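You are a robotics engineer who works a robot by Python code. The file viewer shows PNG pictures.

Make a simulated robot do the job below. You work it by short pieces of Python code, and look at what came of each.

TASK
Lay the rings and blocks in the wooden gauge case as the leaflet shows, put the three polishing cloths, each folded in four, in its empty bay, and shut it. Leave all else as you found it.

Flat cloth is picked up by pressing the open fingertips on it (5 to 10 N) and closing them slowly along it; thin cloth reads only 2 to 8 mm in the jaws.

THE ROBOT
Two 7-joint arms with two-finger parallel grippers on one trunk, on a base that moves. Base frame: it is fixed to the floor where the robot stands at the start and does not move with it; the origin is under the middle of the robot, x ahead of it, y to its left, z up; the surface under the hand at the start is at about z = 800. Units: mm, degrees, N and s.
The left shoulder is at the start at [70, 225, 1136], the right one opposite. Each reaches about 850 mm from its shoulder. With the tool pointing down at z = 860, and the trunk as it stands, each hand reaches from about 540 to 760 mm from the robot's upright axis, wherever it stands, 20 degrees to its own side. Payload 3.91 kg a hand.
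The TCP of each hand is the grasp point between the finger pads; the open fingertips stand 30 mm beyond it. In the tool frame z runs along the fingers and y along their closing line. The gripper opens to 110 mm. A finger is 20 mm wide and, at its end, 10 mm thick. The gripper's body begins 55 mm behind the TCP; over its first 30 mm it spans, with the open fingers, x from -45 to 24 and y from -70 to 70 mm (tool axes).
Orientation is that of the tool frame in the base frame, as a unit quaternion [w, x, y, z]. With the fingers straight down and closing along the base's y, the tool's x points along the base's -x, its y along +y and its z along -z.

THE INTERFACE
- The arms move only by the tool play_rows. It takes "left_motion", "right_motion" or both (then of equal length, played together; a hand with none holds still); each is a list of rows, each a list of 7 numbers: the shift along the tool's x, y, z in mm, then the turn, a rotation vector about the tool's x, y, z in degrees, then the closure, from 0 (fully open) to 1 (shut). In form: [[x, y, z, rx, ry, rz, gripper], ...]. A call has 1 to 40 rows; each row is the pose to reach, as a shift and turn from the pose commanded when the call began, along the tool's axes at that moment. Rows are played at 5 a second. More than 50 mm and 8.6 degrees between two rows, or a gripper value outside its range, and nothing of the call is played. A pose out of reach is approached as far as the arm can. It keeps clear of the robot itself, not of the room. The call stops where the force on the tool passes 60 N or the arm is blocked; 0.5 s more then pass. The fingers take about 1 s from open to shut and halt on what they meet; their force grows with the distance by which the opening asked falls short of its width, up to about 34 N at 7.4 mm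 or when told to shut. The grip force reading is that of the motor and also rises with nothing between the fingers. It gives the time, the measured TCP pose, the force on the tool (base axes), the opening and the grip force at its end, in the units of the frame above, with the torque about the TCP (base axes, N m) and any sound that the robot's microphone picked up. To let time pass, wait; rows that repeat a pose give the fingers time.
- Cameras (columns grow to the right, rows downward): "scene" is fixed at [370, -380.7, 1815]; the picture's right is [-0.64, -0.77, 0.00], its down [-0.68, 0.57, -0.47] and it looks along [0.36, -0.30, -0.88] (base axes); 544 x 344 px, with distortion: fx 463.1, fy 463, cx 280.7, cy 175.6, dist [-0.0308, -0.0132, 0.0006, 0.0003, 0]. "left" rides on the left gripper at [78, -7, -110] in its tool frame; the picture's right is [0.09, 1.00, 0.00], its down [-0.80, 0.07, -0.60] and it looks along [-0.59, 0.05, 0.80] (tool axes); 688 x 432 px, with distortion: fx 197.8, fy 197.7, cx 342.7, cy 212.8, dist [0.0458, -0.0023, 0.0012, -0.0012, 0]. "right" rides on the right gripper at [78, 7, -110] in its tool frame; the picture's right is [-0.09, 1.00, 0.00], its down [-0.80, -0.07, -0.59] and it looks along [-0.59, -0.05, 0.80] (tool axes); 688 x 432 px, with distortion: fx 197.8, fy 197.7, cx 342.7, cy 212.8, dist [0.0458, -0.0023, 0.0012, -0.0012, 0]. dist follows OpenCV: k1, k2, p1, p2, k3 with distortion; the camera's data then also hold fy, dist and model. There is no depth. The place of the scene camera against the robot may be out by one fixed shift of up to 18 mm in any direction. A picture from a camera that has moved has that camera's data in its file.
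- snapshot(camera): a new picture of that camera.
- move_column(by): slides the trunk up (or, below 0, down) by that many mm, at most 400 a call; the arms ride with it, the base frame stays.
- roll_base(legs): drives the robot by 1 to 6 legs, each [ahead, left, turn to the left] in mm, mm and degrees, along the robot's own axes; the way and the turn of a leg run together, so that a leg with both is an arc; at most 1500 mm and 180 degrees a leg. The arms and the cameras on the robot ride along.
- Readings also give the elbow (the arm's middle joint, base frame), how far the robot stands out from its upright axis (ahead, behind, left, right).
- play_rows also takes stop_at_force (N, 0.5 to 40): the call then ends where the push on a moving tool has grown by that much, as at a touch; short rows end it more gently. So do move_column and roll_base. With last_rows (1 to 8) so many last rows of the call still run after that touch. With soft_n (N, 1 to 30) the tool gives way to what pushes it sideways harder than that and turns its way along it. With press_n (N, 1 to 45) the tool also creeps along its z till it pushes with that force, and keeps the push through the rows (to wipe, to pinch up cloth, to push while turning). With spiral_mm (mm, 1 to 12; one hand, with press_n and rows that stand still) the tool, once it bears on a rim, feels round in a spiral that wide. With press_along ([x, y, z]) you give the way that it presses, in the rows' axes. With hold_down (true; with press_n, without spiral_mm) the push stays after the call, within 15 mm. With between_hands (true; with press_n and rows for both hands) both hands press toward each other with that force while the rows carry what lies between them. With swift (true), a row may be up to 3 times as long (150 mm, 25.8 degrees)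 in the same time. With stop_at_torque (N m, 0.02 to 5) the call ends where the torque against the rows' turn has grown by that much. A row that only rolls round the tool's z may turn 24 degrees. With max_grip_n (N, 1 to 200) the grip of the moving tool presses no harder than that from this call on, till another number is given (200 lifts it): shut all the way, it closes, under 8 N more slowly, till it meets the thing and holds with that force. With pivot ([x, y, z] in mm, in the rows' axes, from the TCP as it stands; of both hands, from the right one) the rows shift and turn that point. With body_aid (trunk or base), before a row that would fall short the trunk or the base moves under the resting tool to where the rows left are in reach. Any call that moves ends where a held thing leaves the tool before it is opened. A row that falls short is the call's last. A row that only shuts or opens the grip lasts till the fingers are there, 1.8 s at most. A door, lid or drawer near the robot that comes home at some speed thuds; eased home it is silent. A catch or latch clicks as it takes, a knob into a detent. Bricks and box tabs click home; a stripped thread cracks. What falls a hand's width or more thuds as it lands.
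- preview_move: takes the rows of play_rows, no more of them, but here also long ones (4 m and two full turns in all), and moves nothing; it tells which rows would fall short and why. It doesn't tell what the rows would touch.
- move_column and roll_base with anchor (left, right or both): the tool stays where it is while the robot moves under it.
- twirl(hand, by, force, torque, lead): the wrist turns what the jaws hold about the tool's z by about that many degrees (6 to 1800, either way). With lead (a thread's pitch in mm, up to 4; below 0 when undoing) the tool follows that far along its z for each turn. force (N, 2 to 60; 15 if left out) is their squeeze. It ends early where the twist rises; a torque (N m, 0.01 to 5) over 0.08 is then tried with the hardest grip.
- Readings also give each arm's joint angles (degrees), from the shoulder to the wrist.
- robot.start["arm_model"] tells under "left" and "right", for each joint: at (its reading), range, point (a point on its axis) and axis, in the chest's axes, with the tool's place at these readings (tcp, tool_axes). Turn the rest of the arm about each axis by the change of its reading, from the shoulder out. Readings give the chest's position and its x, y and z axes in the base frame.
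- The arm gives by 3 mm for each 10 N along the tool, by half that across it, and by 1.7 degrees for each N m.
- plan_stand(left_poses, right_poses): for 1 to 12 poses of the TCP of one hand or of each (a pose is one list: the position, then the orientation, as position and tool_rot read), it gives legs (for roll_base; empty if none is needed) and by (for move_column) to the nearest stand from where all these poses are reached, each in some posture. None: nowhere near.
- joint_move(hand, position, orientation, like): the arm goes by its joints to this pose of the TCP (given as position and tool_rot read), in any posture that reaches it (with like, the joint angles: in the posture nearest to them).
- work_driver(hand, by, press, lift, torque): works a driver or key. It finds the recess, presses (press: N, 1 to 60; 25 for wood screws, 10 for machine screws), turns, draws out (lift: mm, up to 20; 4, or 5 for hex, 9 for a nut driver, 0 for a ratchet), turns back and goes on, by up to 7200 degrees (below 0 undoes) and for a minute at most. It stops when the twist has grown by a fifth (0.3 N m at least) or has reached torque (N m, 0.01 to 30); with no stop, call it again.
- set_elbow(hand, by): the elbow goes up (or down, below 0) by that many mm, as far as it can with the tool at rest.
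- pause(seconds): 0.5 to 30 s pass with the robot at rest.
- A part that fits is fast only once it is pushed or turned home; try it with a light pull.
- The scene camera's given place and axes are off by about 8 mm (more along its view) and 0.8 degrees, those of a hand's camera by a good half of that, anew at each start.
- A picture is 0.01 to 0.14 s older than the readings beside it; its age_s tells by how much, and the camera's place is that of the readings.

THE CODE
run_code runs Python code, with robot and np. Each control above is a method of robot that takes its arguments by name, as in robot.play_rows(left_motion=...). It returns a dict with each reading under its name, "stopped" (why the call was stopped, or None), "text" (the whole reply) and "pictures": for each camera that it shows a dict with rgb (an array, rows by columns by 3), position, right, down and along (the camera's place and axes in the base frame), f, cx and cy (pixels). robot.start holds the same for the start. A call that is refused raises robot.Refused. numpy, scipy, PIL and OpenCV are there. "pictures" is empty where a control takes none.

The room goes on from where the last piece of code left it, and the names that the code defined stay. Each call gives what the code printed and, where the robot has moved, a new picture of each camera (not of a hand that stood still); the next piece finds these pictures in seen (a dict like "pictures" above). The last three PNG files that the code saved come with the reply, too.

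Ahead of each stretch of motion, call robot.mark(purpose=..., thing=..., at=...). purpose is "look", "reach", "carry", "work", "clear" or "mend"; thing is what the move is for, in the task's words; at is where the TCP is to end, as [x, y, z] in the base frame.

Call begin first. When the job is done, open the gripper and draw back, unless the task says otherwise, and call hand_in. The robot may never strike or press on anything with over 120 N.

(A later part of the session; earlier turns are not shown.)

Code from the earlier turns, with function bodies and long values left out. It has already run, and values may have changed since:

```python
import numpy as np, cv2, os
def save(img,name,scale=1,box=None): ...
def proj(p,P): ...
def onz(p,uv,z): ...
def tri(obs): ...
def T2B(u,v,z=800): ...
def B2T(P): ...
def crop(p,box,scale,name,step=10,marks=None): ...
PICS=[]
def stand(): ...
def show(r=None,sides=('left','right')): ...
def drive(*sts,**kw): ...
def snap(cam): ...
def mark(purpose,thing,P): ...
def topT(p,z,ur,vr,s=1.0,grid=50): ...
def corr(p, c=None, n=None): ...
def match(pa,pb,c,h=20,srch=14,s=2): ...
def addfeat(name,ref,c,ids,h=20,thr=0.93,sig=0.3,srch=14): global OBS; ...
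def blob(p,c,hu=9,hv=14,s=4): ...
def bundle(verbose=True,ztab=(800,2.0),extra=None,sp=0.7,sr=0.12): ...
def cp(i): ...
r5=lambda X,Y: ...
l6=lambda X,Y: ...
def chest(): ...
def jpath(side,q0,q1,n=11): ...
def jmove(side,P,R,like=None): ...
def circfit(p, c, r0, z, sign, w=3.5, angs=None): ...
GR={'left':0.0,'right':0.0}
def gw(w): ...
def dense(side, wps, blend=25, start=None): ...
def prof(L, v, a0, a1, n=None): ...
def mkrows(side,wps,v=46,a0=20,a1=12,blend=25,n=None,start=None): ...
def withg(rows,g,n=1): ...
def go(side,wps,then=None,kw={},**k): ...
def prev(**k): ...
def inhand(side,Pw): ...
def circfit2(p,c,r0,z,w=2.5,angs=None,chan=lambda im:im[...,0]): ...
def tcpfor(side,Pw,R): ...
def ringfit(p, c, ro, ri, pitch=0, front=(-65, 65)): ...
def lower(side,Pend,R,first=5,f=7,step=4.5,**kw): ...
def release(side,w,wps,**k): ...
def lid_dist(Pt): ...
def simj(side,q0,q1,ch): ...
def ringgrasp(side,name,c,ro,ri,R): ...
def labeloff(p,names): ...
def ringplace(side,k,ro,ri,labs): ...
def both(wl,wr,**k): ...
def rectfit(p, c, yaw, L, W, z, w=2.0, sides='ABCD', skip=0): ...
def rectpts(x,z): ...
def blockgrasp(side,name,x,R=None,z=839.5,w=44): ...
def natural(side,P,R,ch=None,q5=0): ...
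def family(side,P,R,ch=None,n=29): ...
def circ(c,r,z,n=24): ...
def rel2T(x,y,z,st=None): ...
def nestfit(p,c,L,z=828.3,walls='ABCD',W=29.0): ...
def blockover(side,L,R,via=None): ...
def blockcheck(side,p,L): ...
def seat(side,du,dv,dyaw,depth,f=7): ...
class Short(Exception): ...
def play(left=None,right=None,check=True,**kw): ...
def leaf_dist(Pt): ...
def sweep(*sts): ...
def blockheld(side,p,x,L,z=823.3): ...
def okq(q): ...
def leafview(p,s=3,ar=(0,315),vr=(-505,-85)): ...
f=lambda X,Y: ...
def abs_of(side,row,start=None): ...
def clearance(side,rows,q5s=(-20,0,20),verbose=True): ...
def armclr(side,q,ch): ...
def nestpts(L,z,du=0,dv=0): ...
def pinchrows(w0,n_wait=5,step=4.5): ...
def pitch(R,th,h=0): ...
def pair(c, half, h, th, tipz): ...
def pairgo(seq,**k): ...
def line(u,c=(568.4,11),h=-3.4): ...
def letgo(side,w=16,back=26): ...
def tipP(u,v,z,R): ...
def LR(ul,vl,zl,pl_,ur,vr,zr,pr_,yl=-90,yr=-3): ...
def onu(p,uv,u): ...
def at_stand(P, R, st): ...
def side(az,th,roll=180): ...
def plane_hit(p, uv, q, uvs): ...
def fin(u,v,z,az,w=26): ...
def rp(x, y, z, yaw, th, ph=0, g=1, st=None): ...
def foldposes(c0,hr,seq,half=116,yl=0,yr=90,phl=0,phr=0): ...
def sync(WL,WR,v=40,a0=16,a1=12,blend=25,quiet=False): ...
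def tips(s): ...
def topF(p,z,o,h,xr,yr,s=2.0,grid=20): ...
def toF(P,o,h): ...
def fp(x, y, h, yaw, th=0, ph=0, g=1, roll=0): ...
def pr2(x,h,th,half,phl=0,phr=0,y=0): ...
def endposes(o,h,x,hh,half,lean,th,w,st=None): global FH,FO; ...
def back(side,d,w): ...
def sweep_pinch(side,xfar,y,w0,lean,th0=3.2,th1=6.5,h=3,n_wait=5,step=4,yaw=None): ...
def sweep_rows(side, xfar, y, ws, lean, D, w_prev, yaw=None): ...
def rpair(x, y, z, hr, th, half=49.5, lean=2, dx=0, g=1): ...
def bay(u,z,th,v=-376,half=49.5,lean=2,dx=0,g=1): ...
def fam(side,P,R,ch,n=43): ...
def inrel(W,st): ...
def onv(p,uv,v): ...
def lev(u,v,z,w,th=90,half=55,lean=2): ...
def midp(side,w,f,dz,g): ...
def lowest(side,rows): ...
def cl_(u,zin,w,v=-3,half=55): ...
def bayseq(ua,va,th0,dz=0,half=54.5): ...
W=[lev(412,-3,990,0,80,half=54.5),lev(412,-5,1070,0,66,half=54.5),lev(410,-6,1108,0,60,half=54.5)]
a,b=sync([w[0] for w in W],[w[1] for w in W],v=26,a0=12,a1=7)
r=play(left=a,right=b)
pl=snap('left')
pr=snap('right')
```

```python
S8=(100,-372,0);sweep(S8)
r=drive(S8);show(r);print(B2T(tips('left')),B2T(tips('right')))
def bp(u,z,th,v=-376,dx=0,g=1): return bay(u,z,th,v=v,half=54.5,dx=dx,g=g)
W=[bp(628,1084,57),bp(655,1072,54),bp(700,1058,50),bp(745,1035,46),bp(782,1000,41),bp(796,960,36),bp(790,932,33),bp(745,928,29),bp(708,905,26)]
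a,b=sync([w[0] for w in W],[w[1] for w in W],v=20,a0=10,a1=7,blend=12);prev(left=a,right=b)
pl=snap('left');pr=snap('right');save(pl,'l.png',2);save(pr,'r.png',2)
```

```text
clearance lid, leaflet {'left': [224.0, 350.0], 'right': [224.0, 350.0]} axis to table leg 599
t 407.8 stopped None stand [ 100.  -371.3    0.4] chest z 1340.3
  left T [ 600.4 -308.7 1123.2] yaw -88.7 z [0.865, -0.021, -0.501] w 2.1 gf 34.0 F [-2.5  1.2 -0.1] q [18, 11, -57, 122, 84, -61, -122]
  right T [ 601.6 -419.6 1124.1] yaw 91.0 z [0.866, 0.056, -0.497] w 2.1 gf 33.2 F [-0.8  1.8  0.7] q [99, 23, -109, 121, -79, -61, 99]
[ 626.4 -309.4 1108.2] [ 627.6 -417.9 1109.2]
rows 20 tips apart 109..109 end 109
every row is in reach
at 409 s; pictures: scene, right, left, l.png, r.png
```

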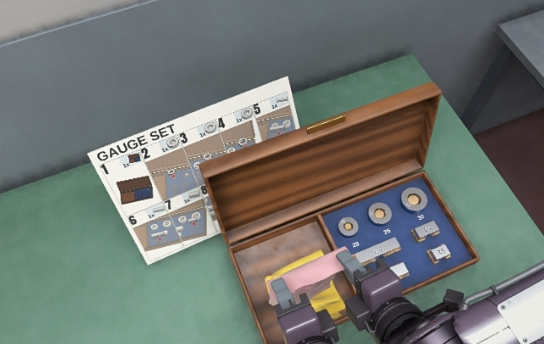

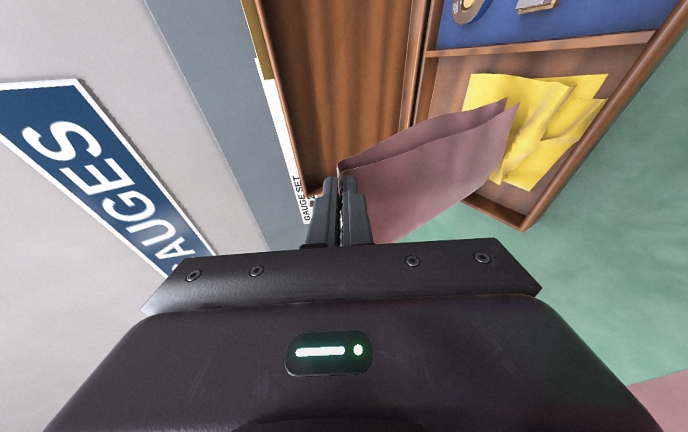

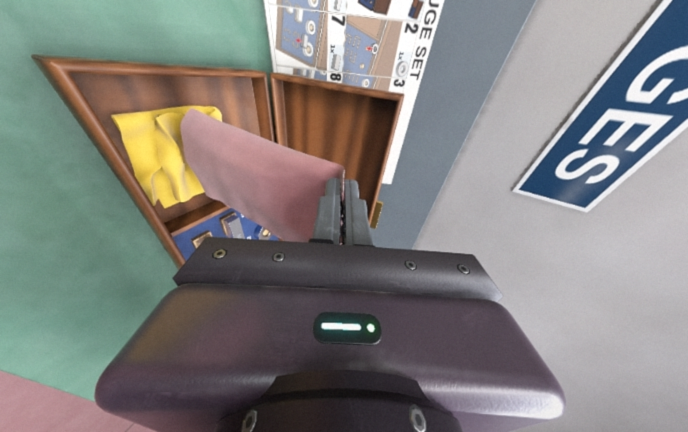

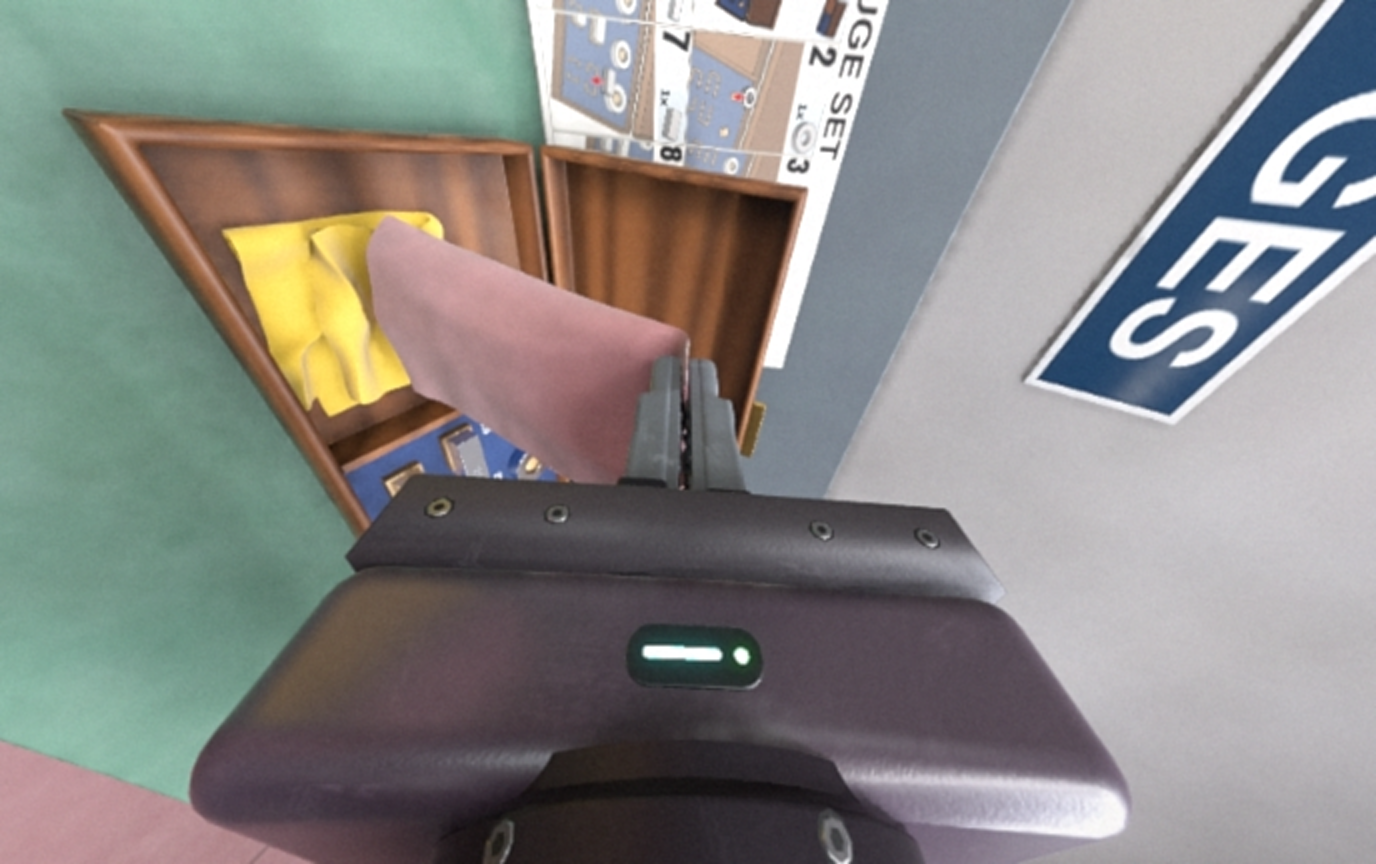

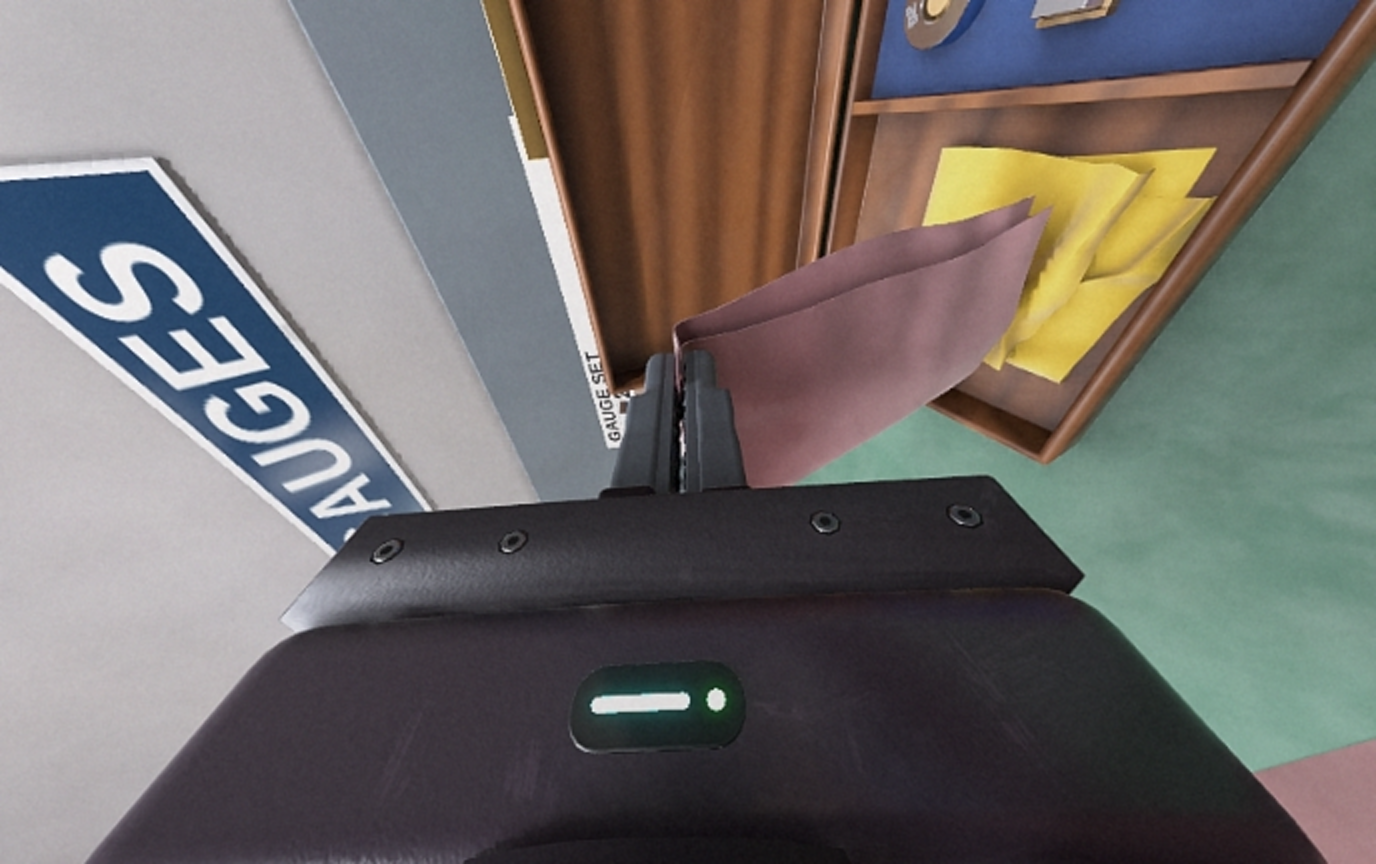

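```python
pl=snap('left');pr=snap('right');cl=corr(pl);cr=corr(pr)
crop(pr,(440,70,620,220),5,'a.png');crop(pl,(100,85,260,220),5,'b.png')
for z in (840,850,860): print(z,[np.round(B2T(onz(cr,uv,z))).tolist() for uv in [(516,98),(525,104)]],[np.round(B2T(onz(cl,uv,z))).tolist() for uv in [(191,107),(183,128),(207,192)]])
X,e=tri([(cl,(207,192)),(cr,(525,104))]);print(B2T(X),e)
```

```text
840 [[654.0, -432.0, 840.0], [642.0, -427.0, 840.0]] [[673.0, -308.0, 840.0], [654.0, -333.0, 840.0], [653.0, -437.0, 840.0]]
850 [[650.0, -434.0, 850.0], [638.0, -429.0, 850.0]] [[668.0, -306.0, 850.0], [650.0, -330.0, 850.0], [649.0, -431.0, 850.0]]
860 [[646.0, -436.0, 860.0], [634.0, -431.0, 860.0]] [[663.0, -304.0, 860.0], [645.0, -326.0, 860.0], [644.0, -425.0, 860.0]]
[ 642.6 -428.7  852.1] [4.8, 4.8]
at 409 s; pictures: a.png, b.png
```

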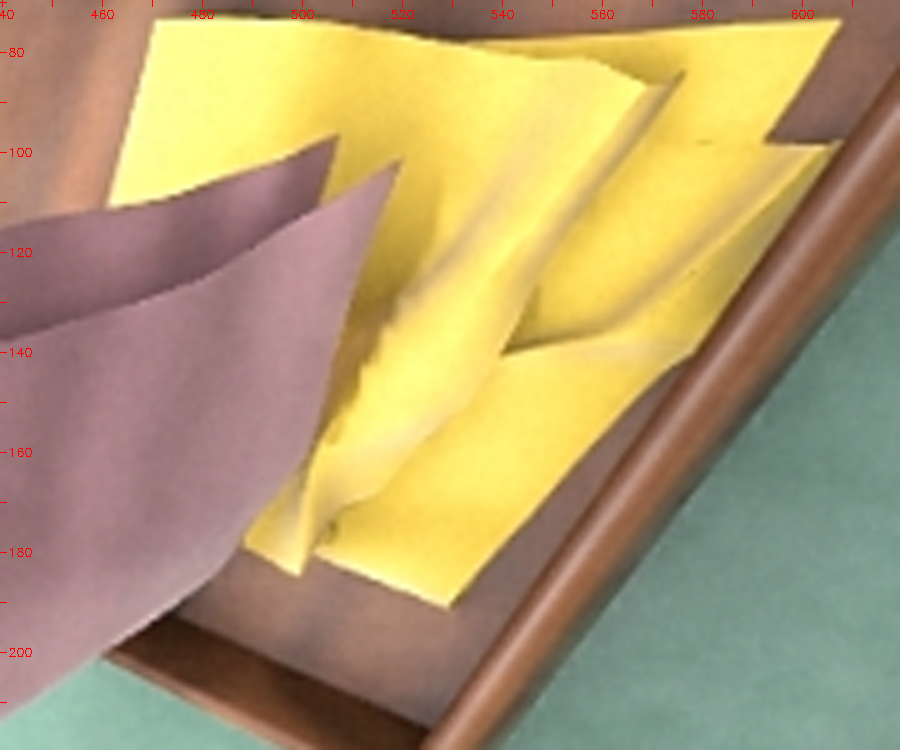

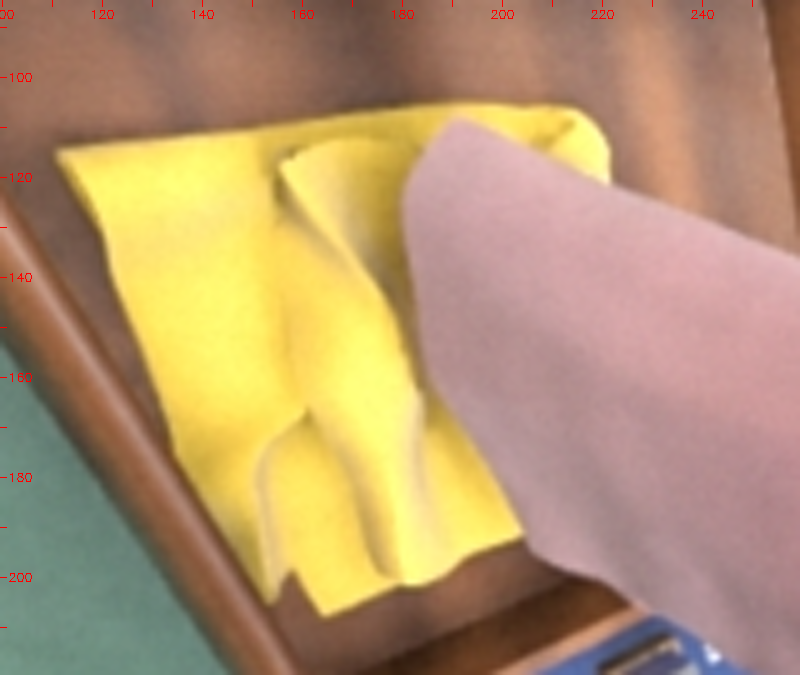

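```python
W=[bp(612,1082,58),bp(640,1068,55),bp(690,1052,50),bp(738,1028,46),bp(775,995,41),bp(791,958,36),bp(785,932,33),bp(742,926,29),bp(712,908,26)]
mark('work','pink polishing cloth',bp(662,834,22)[0][0])
a,b=sync([w[0] for w in W],[w[1] for w in W],v=20,a0=8,a1=7,blend=12)
r=play(left=a,right=b);show(r)
pl=snap('left');pr=snap('right');cl=corr(pl);cr=corr(pr)
crop(pl,(180,90,440,250),5,'a.png');crop(pr,(240,80,520,250),5,'b.png')
save(np.hstack([topT(cl,820,(570,820),(-490,-265),2.6,20),topT(cr,818,(570,820),(-490,-265),2.6,20)]),'c.png')
```

```text
rows 20 tips apart 109..109 end 109
t 414.5 stopped None stand [  99.3 -371.8    0.1] chest z 1339.7
  | left joints allow a turn about the tool's z of: [160.0, -10.0]
  | right joints allow a turn about the tool's z of: [150.0, -160.0]
  left T [ 698.9 -322.2  935.1] yaw -90.1 z [0.436, -0.029, -0.899] w 2.1 gf 33.7 F [-1.1 -1.3 -0.6] q [20, -6, -26, 80, 24, -74, -88]
  right T [ 699.2 -433.4  933.9] yaw 90.0 z [0.439, 0.033, -0.898] w 2.1 gf 33.9 F [0.5 1.7 2.6] q [88, 16, -119, 77, -47, -19, 61]
at 414 s; pictures: scene, right, left, a.png, b.png, c.png
```

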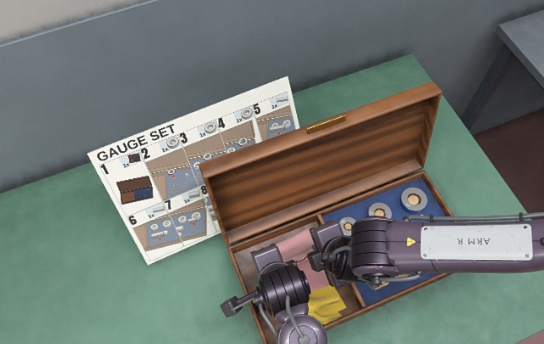

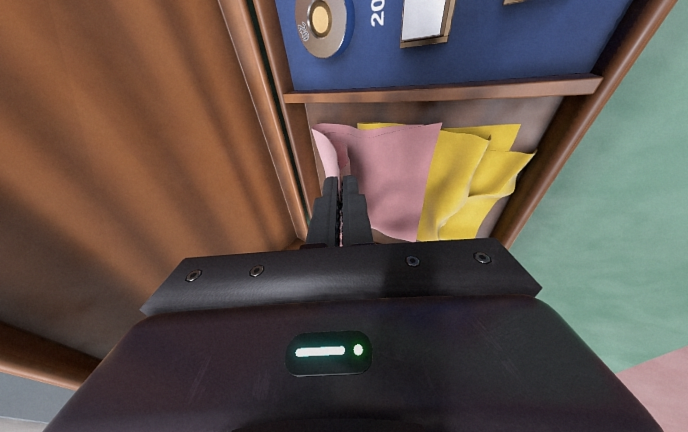

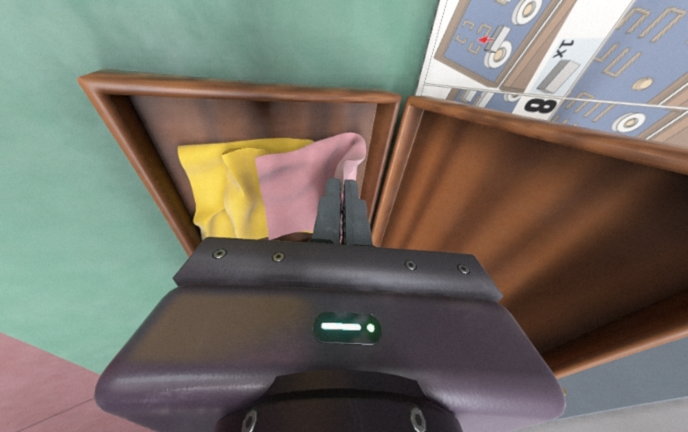

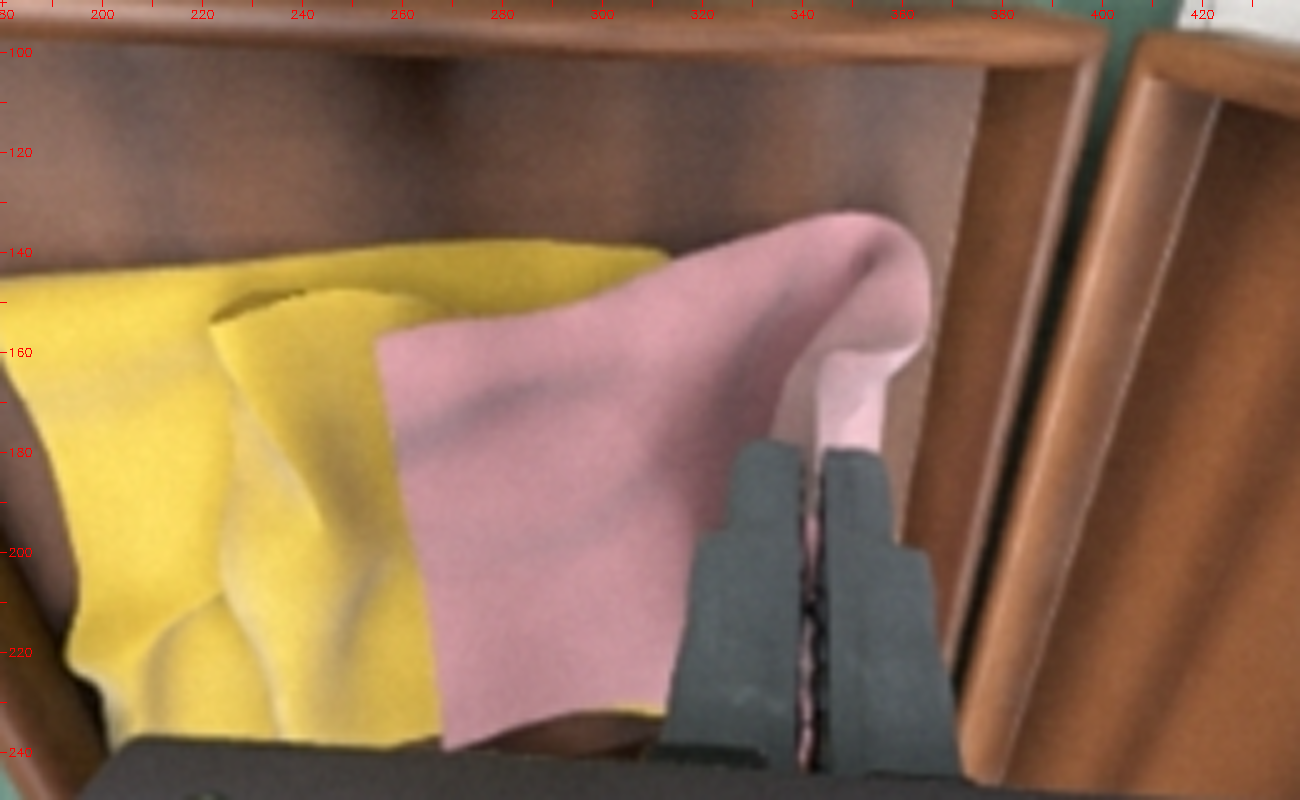

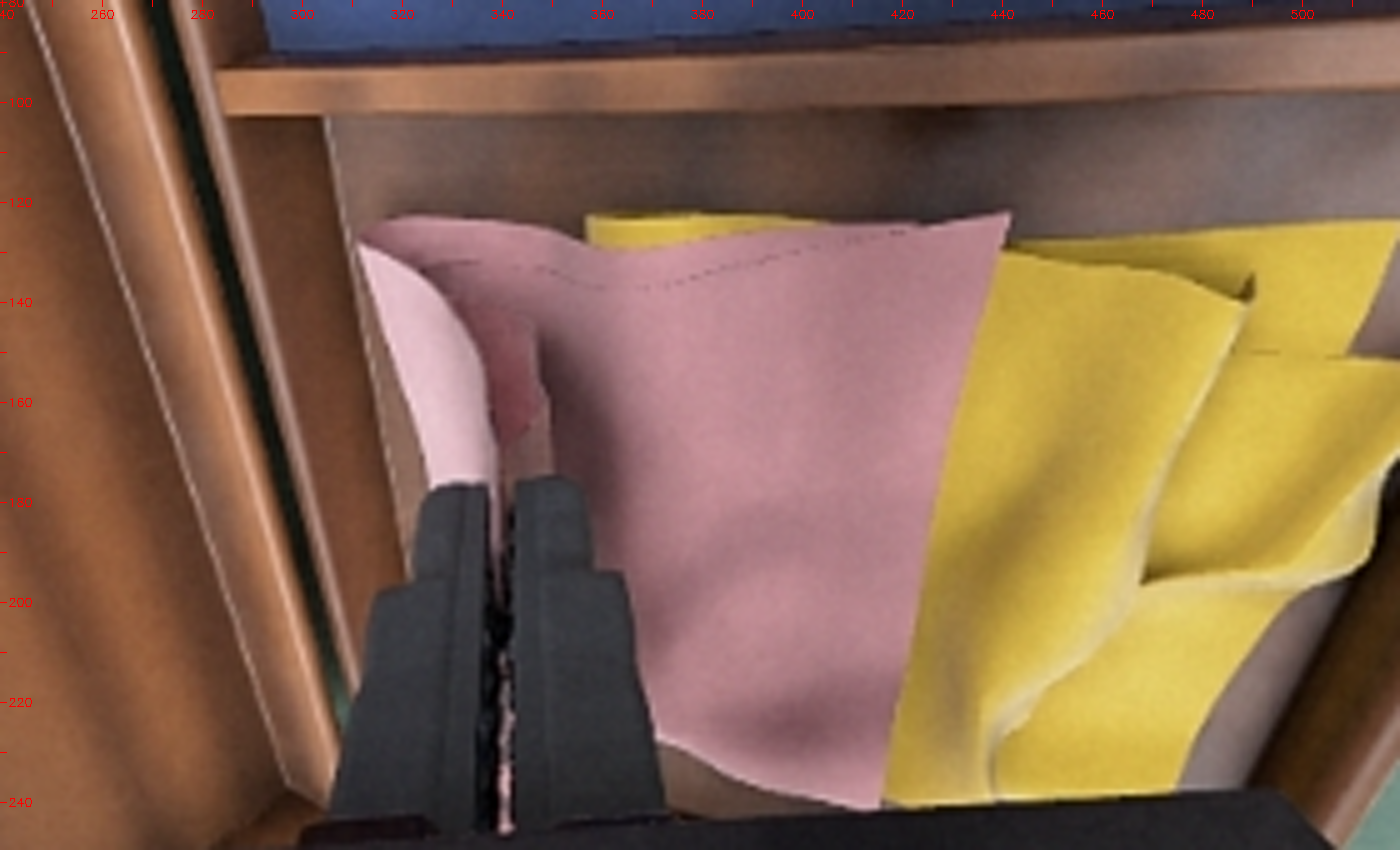

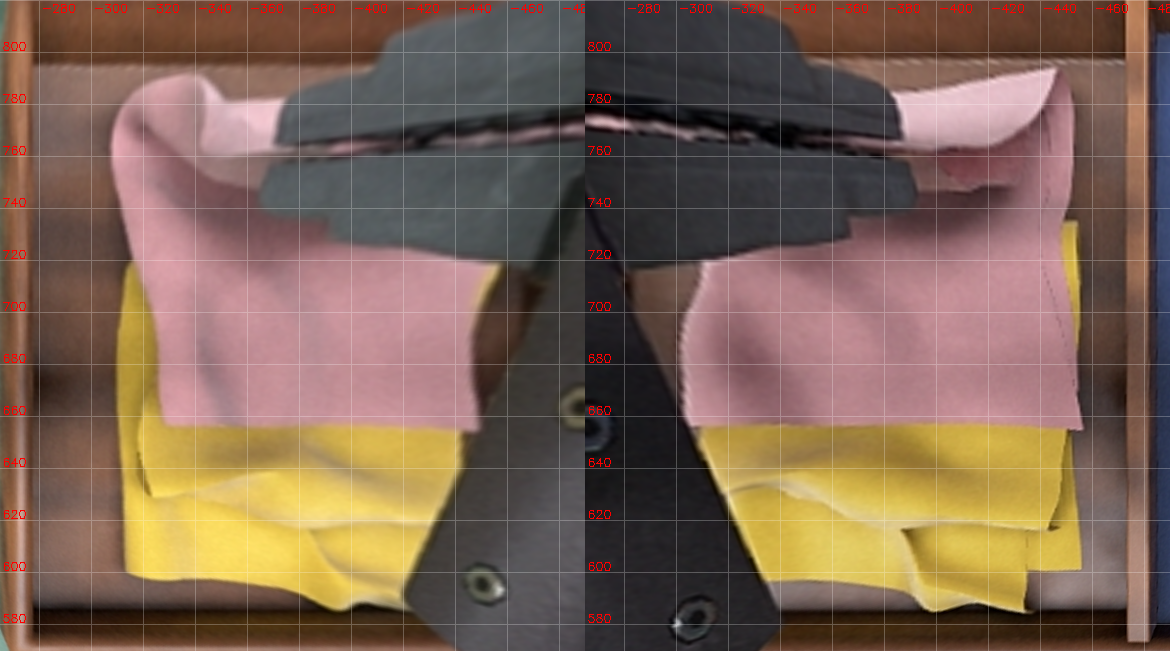

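```python
W=[bp(688,878,27,v=-379),bp(676,850,29,v=-381),bp(674,839,30,v=-381)]
a,b=sync([w[0] for w in W],[w[1] for w in W],v=16,a0=8,a1=5,blend=8)
r=play(left=a,right=b);show(r)
pl0=snap('left');pr0=snap('right')
mark('clear','pink polishing cloth',T2B(650,-325,930))
GR['left']=GR['right']=gw(18)
up=bay(650,905,14,v=-381,half=58,g=gw(36))
a,b=sync([back('left',30,18),up[0]],[back('right',30,18),up[1]],v=25,a0=10,a1=10,blend=8)
z=[[0,0,0,0,0,0,gw(18)]]
r=play(left=z+a,right=z+b);show(r)
pl=snap('left');pr=snap('right');cl=corr(pl);cr=corr(pr)
crop(pl,(260,110,460,250),6,'a.png');crop(pr,(230,100,430,250),6,'b.png')
save(np.hstack([topT(cl,822,(570,820),(-490,-265),2.6,20),topT(cr,820,(570,820),(-490,-265),2.6,20)]),'c.png')
```

```text
rows 7 tips apart 109..109 end 109
t 416.3 stopped None stand [  99.3 -371.8    0.1] chest z 1340.5
  | left joints allow a turn about the tool's z of: [160.0, -10.0]
  | right joints allow a turn about the tool's z of: [150.0, -160.0]
  left T [ 658.9 -324.9  864.5] yaw -90.0 z [0.502, -0.036, -0.864] w 2.1 gf 33.8 F [-1.  -0.3 -0.8] q [9, -5, -27, 80, 24, -60, -87]
  right T [ 659.3 -436.6  865.5] yaw 89.9 z [0.499, 0.033, -0.866] w 2.1 gf 34.3 F [1.  2.6 2.9] q [80, 16, -123, 80, -37, -30, 60]
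rows 7 tips apart 110..116 end 116
t 419.0 stopped None stand [  99.3 -371.8    0.1] chest z 1340.4
  | left joints allow a turn about the tool's z of: [170.0, -50.0]
  | right joints allow a turn about the tool's z of: [160.0, -170.0]
  left T [ 642.9 -322.1  934.6] yaw -90.1 z [0.244, -0.04, -0.969] w 36.9 gf 0.1 F [-0.6 -0.6 -1.7] q [17, -4, -28, 86, 28, -89, -90]
  right T [ 642.4 -440.1  934.1] yaw 89.9 z [0.24, 0.039, -0.97] w 34.2 gf 0.1 F [0.6 2.1 2.6] q [89, 18, -117, 83, -55, -10, 64]
at 419 s; pictures: scene, right, left, a.png, b.png, c.png
```

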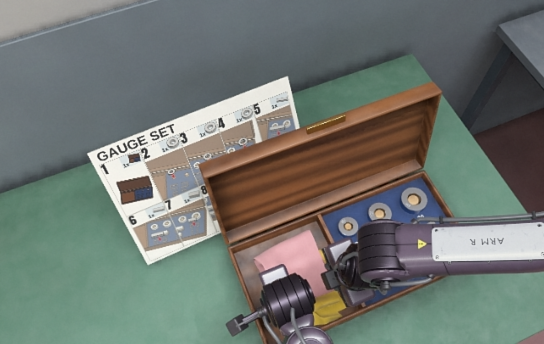

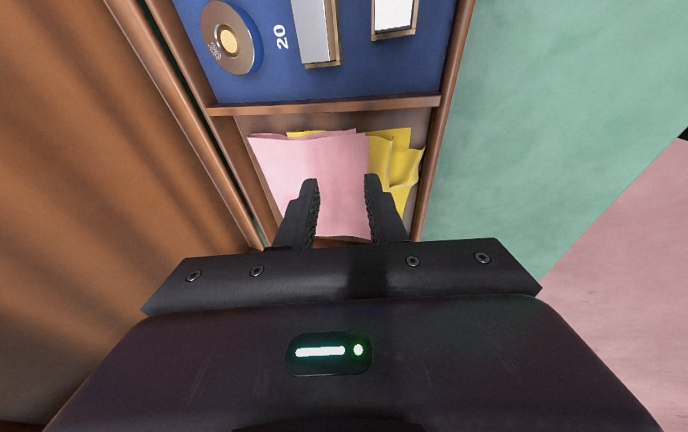

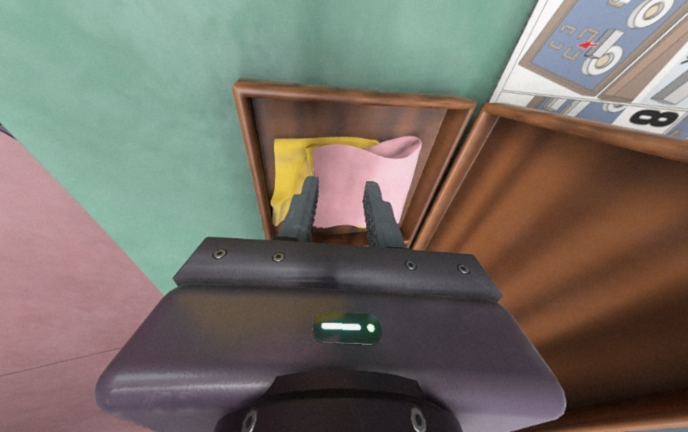

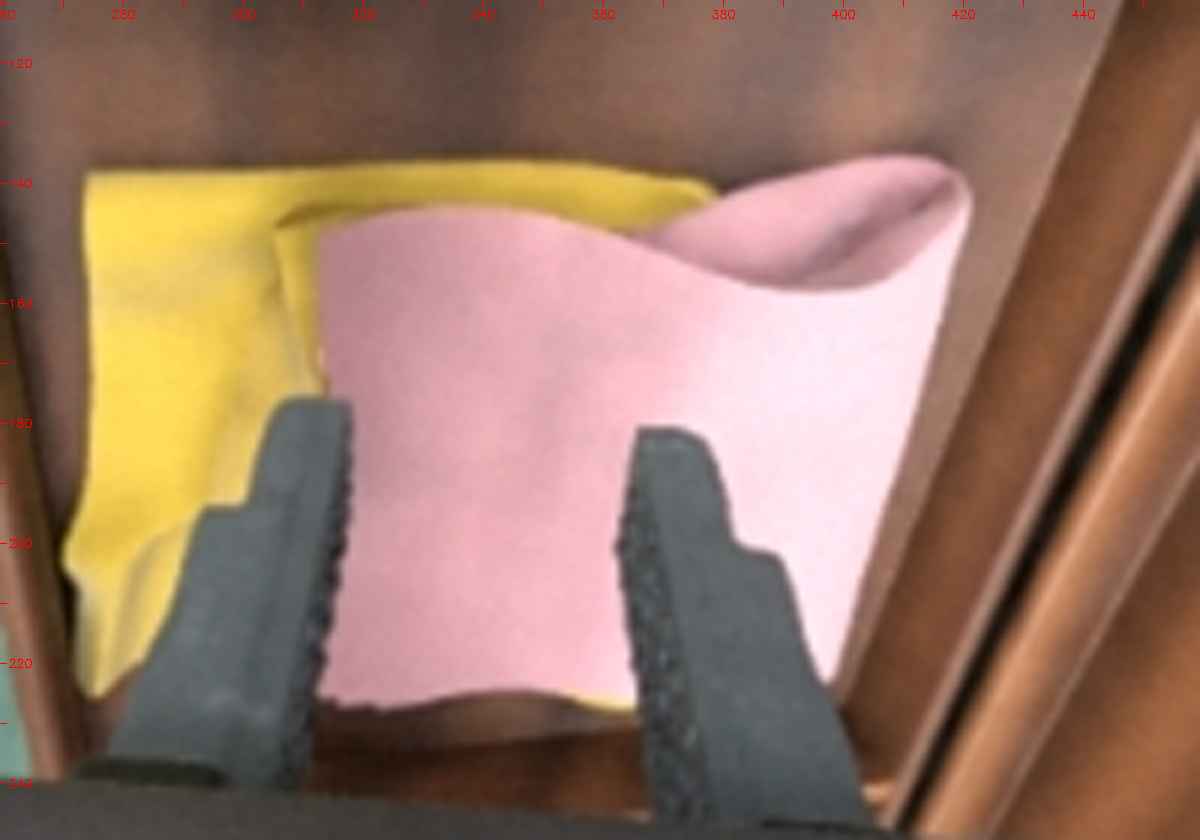

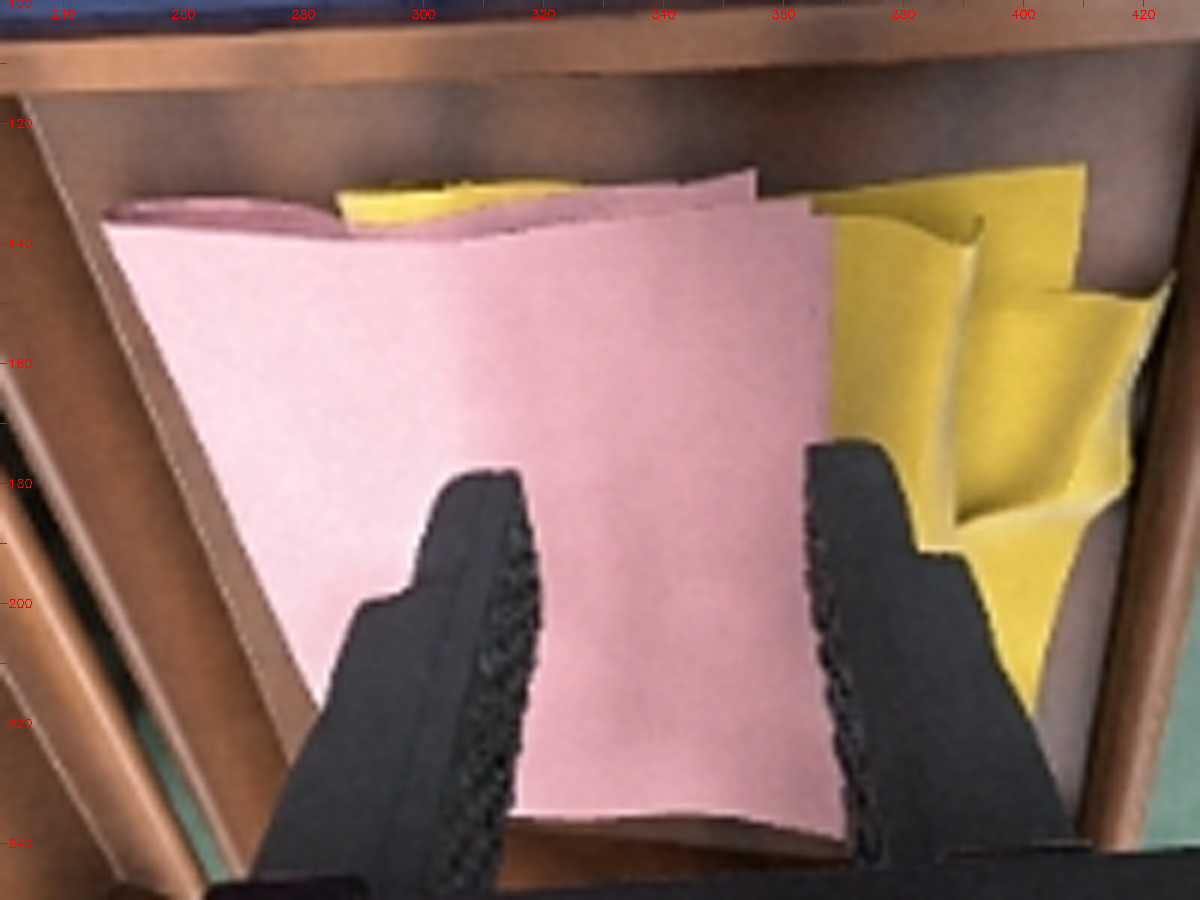

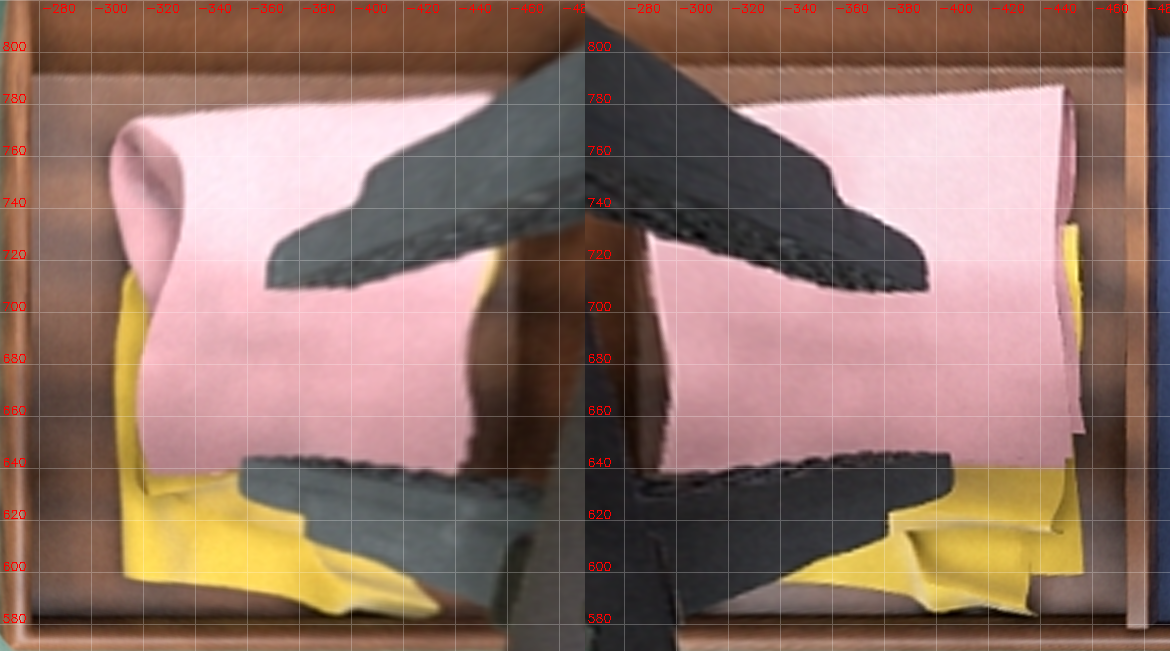

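```python
Wc=T2B(925,460,825);c_=[]
for p in PICS:
    if p['cam']=='scene': continue
    uv=proj(p,Wc)[0];d=np.linalg.norm(p['position']-Wc)
    if 30<uv[0]<660 and 20<uv[1]<400 and d<620:
        x,y=int(uv[0]),int(uv[1]);pa=p['rgb'][max(y-12,0):y+12,x-12:x+12].reshape(-1,3).astype(float)
        wh=((pa.min(1)>130)&(np.ptp(pa,axis=1)<30)).mean()
        if wh>0.3: c_.append((p['id'],p['cam'],p['t'],round(d),x,y,np.round(B2T(p['position'])).tolist()))
for x in c_: print(x)
```

```text
(7, 'left', 12.6, 277, 535, 130, [837.0, 275.0, 1011.0])
(14, 'left', 34.2, 357, 460, 230, [702.0, 261.0, 1020.0])
(16, 'left', 37.2, 269, 562, 251, [786.0, 254.0, 930.0])
(22, 'left', 62.0, 315, 428, 222, [719.0, 321.0, 1018.0])
(24, 'left', 65.4, 387, 624, 287, [731.0, 142.0, 929.0])
(42, 'left', 112.1, 295, 448, 240, [749.0, 606.0, 1011.0])
(118, 'left', 280.0, 561, 607, 332, [466.0, 157.0, 934.0])
(164, 'right', 354.1, 510, 133, 301, [569.0, 149.0, 1016.0])
at 419 s; pictures: none, as the robot has not moved
```

```python
crop(PICS[7],(430,0,688,230),4.5,'a.png');crop(PICS[16],(470,110,688,330),4.5,'b.png');crop(PICS[163],(530,140,688,290),6,'c.png');print(PICS[163]['cam'],PICS[163]['t'])
```

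```text
left 354.1
at 419 s; pictures: a.png, b.png, c.png
```

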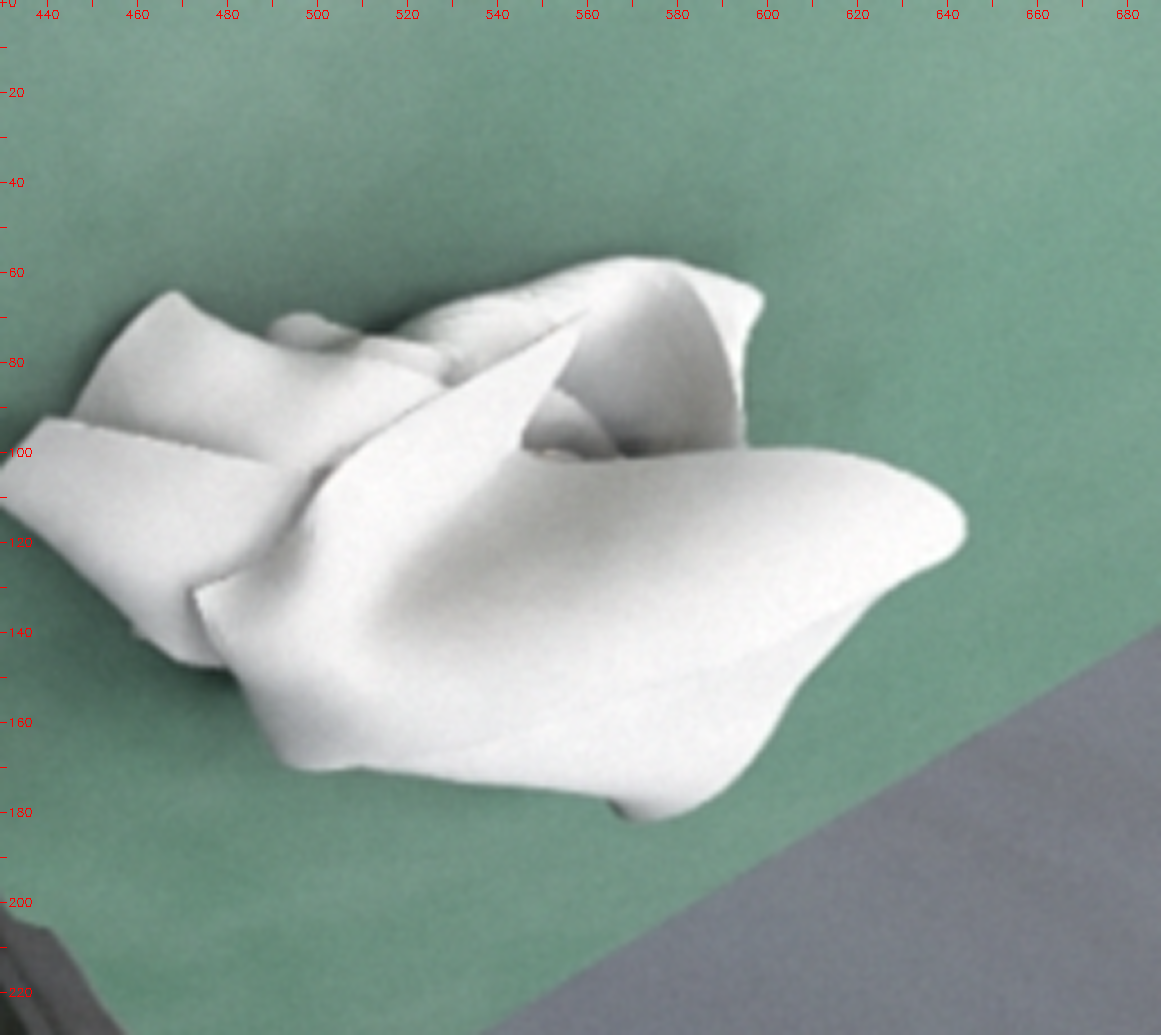

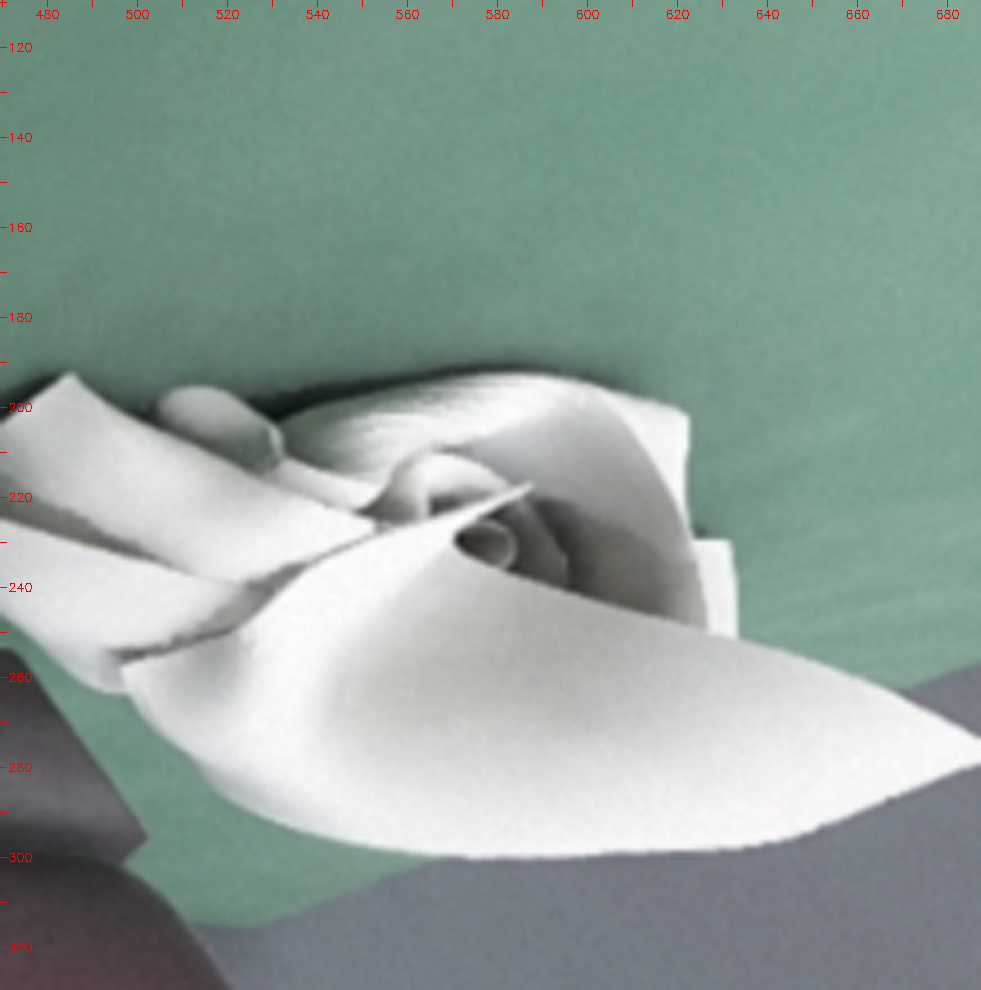

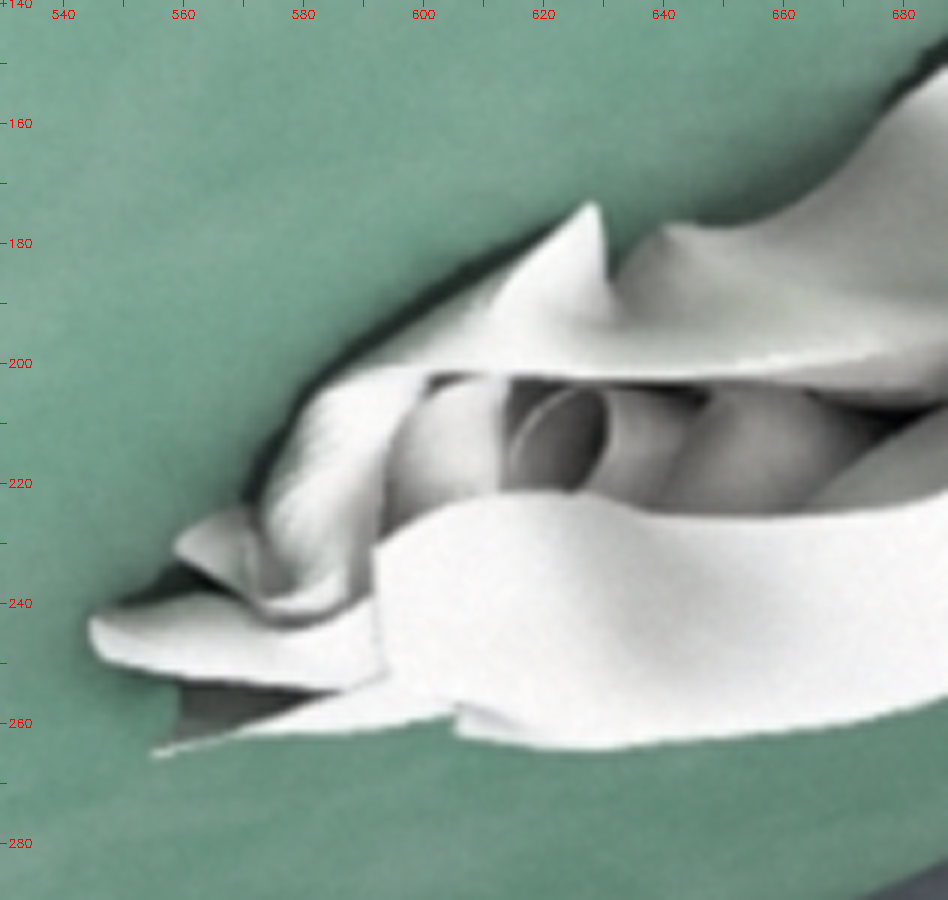

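```python
p7,p16,p163,p164=[corr(PICS[i]) for i in (7,16,163,164)]
K,e=tri([(p7,(559,68)),(p16,(587.5,217)),(p163,(592,230))]);print('K',B2T(K),e)
K,e=tri([(p7,(559,68)),(p16,(587.5,217))]);print('K',B2T(K),e)
X,e=tri([(p7,(473,131)),(p16,(496,257.5))]);print('crease',B2T(X),e)
E16=[(587.5,217),(565,224),(545,231),(533,238),(520,250),(496,257.5)]
print([np.round(B2T(plane_hit(p7,uv,p16,E16))).tolist() for uv in [(545,76),(528,86),(510,97),(498,110),(490,123)]])
E163=[(592,230),(602,224),(615,221),(627,221.5),(640,225),(660,225),(685,223)]
print([np.round(B2T(plane_hit(p7,uv,p163,E163))).tolist() for uv in [(555,79),(550,89),(545,98),(560,102),(590,99)]])
crop(PICS[164],(60,235,180,345),7,'a.png',marks=proj(p164,K));crop(PICS[14],(400,170,540,290),6,'b.png',marks=proj(corr(PICS[14]),K));crop(PICS[42],(380,170,540,310),6,'c.png',marks=proj(corr(PICS[42]),K))
```

```text
K [872.9 432.1 830.2] [0.3, 0.8, 1.0]
K [872.8 431.3 831.4] [0.2, 0.2]
crease [918.8 395.1 839.6] [0.1, 0.1]
[[878.0, 425.0, 832.0], [885.0, 418.0, 833.0], [891.0, 408.0, 837.0], [900.0, 403.0, 840.0], [912.0, 406.0, 838.0]]
[[881.0, 440.0, 826.0], [888.0, 443.0, 825.0], [894.0, 446.0, 825.0], [893.0, 451.0, 834.0], [886.0, 457.0, 846.0]]
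at 419 s; pictures: a.png, b.png, c.png
```

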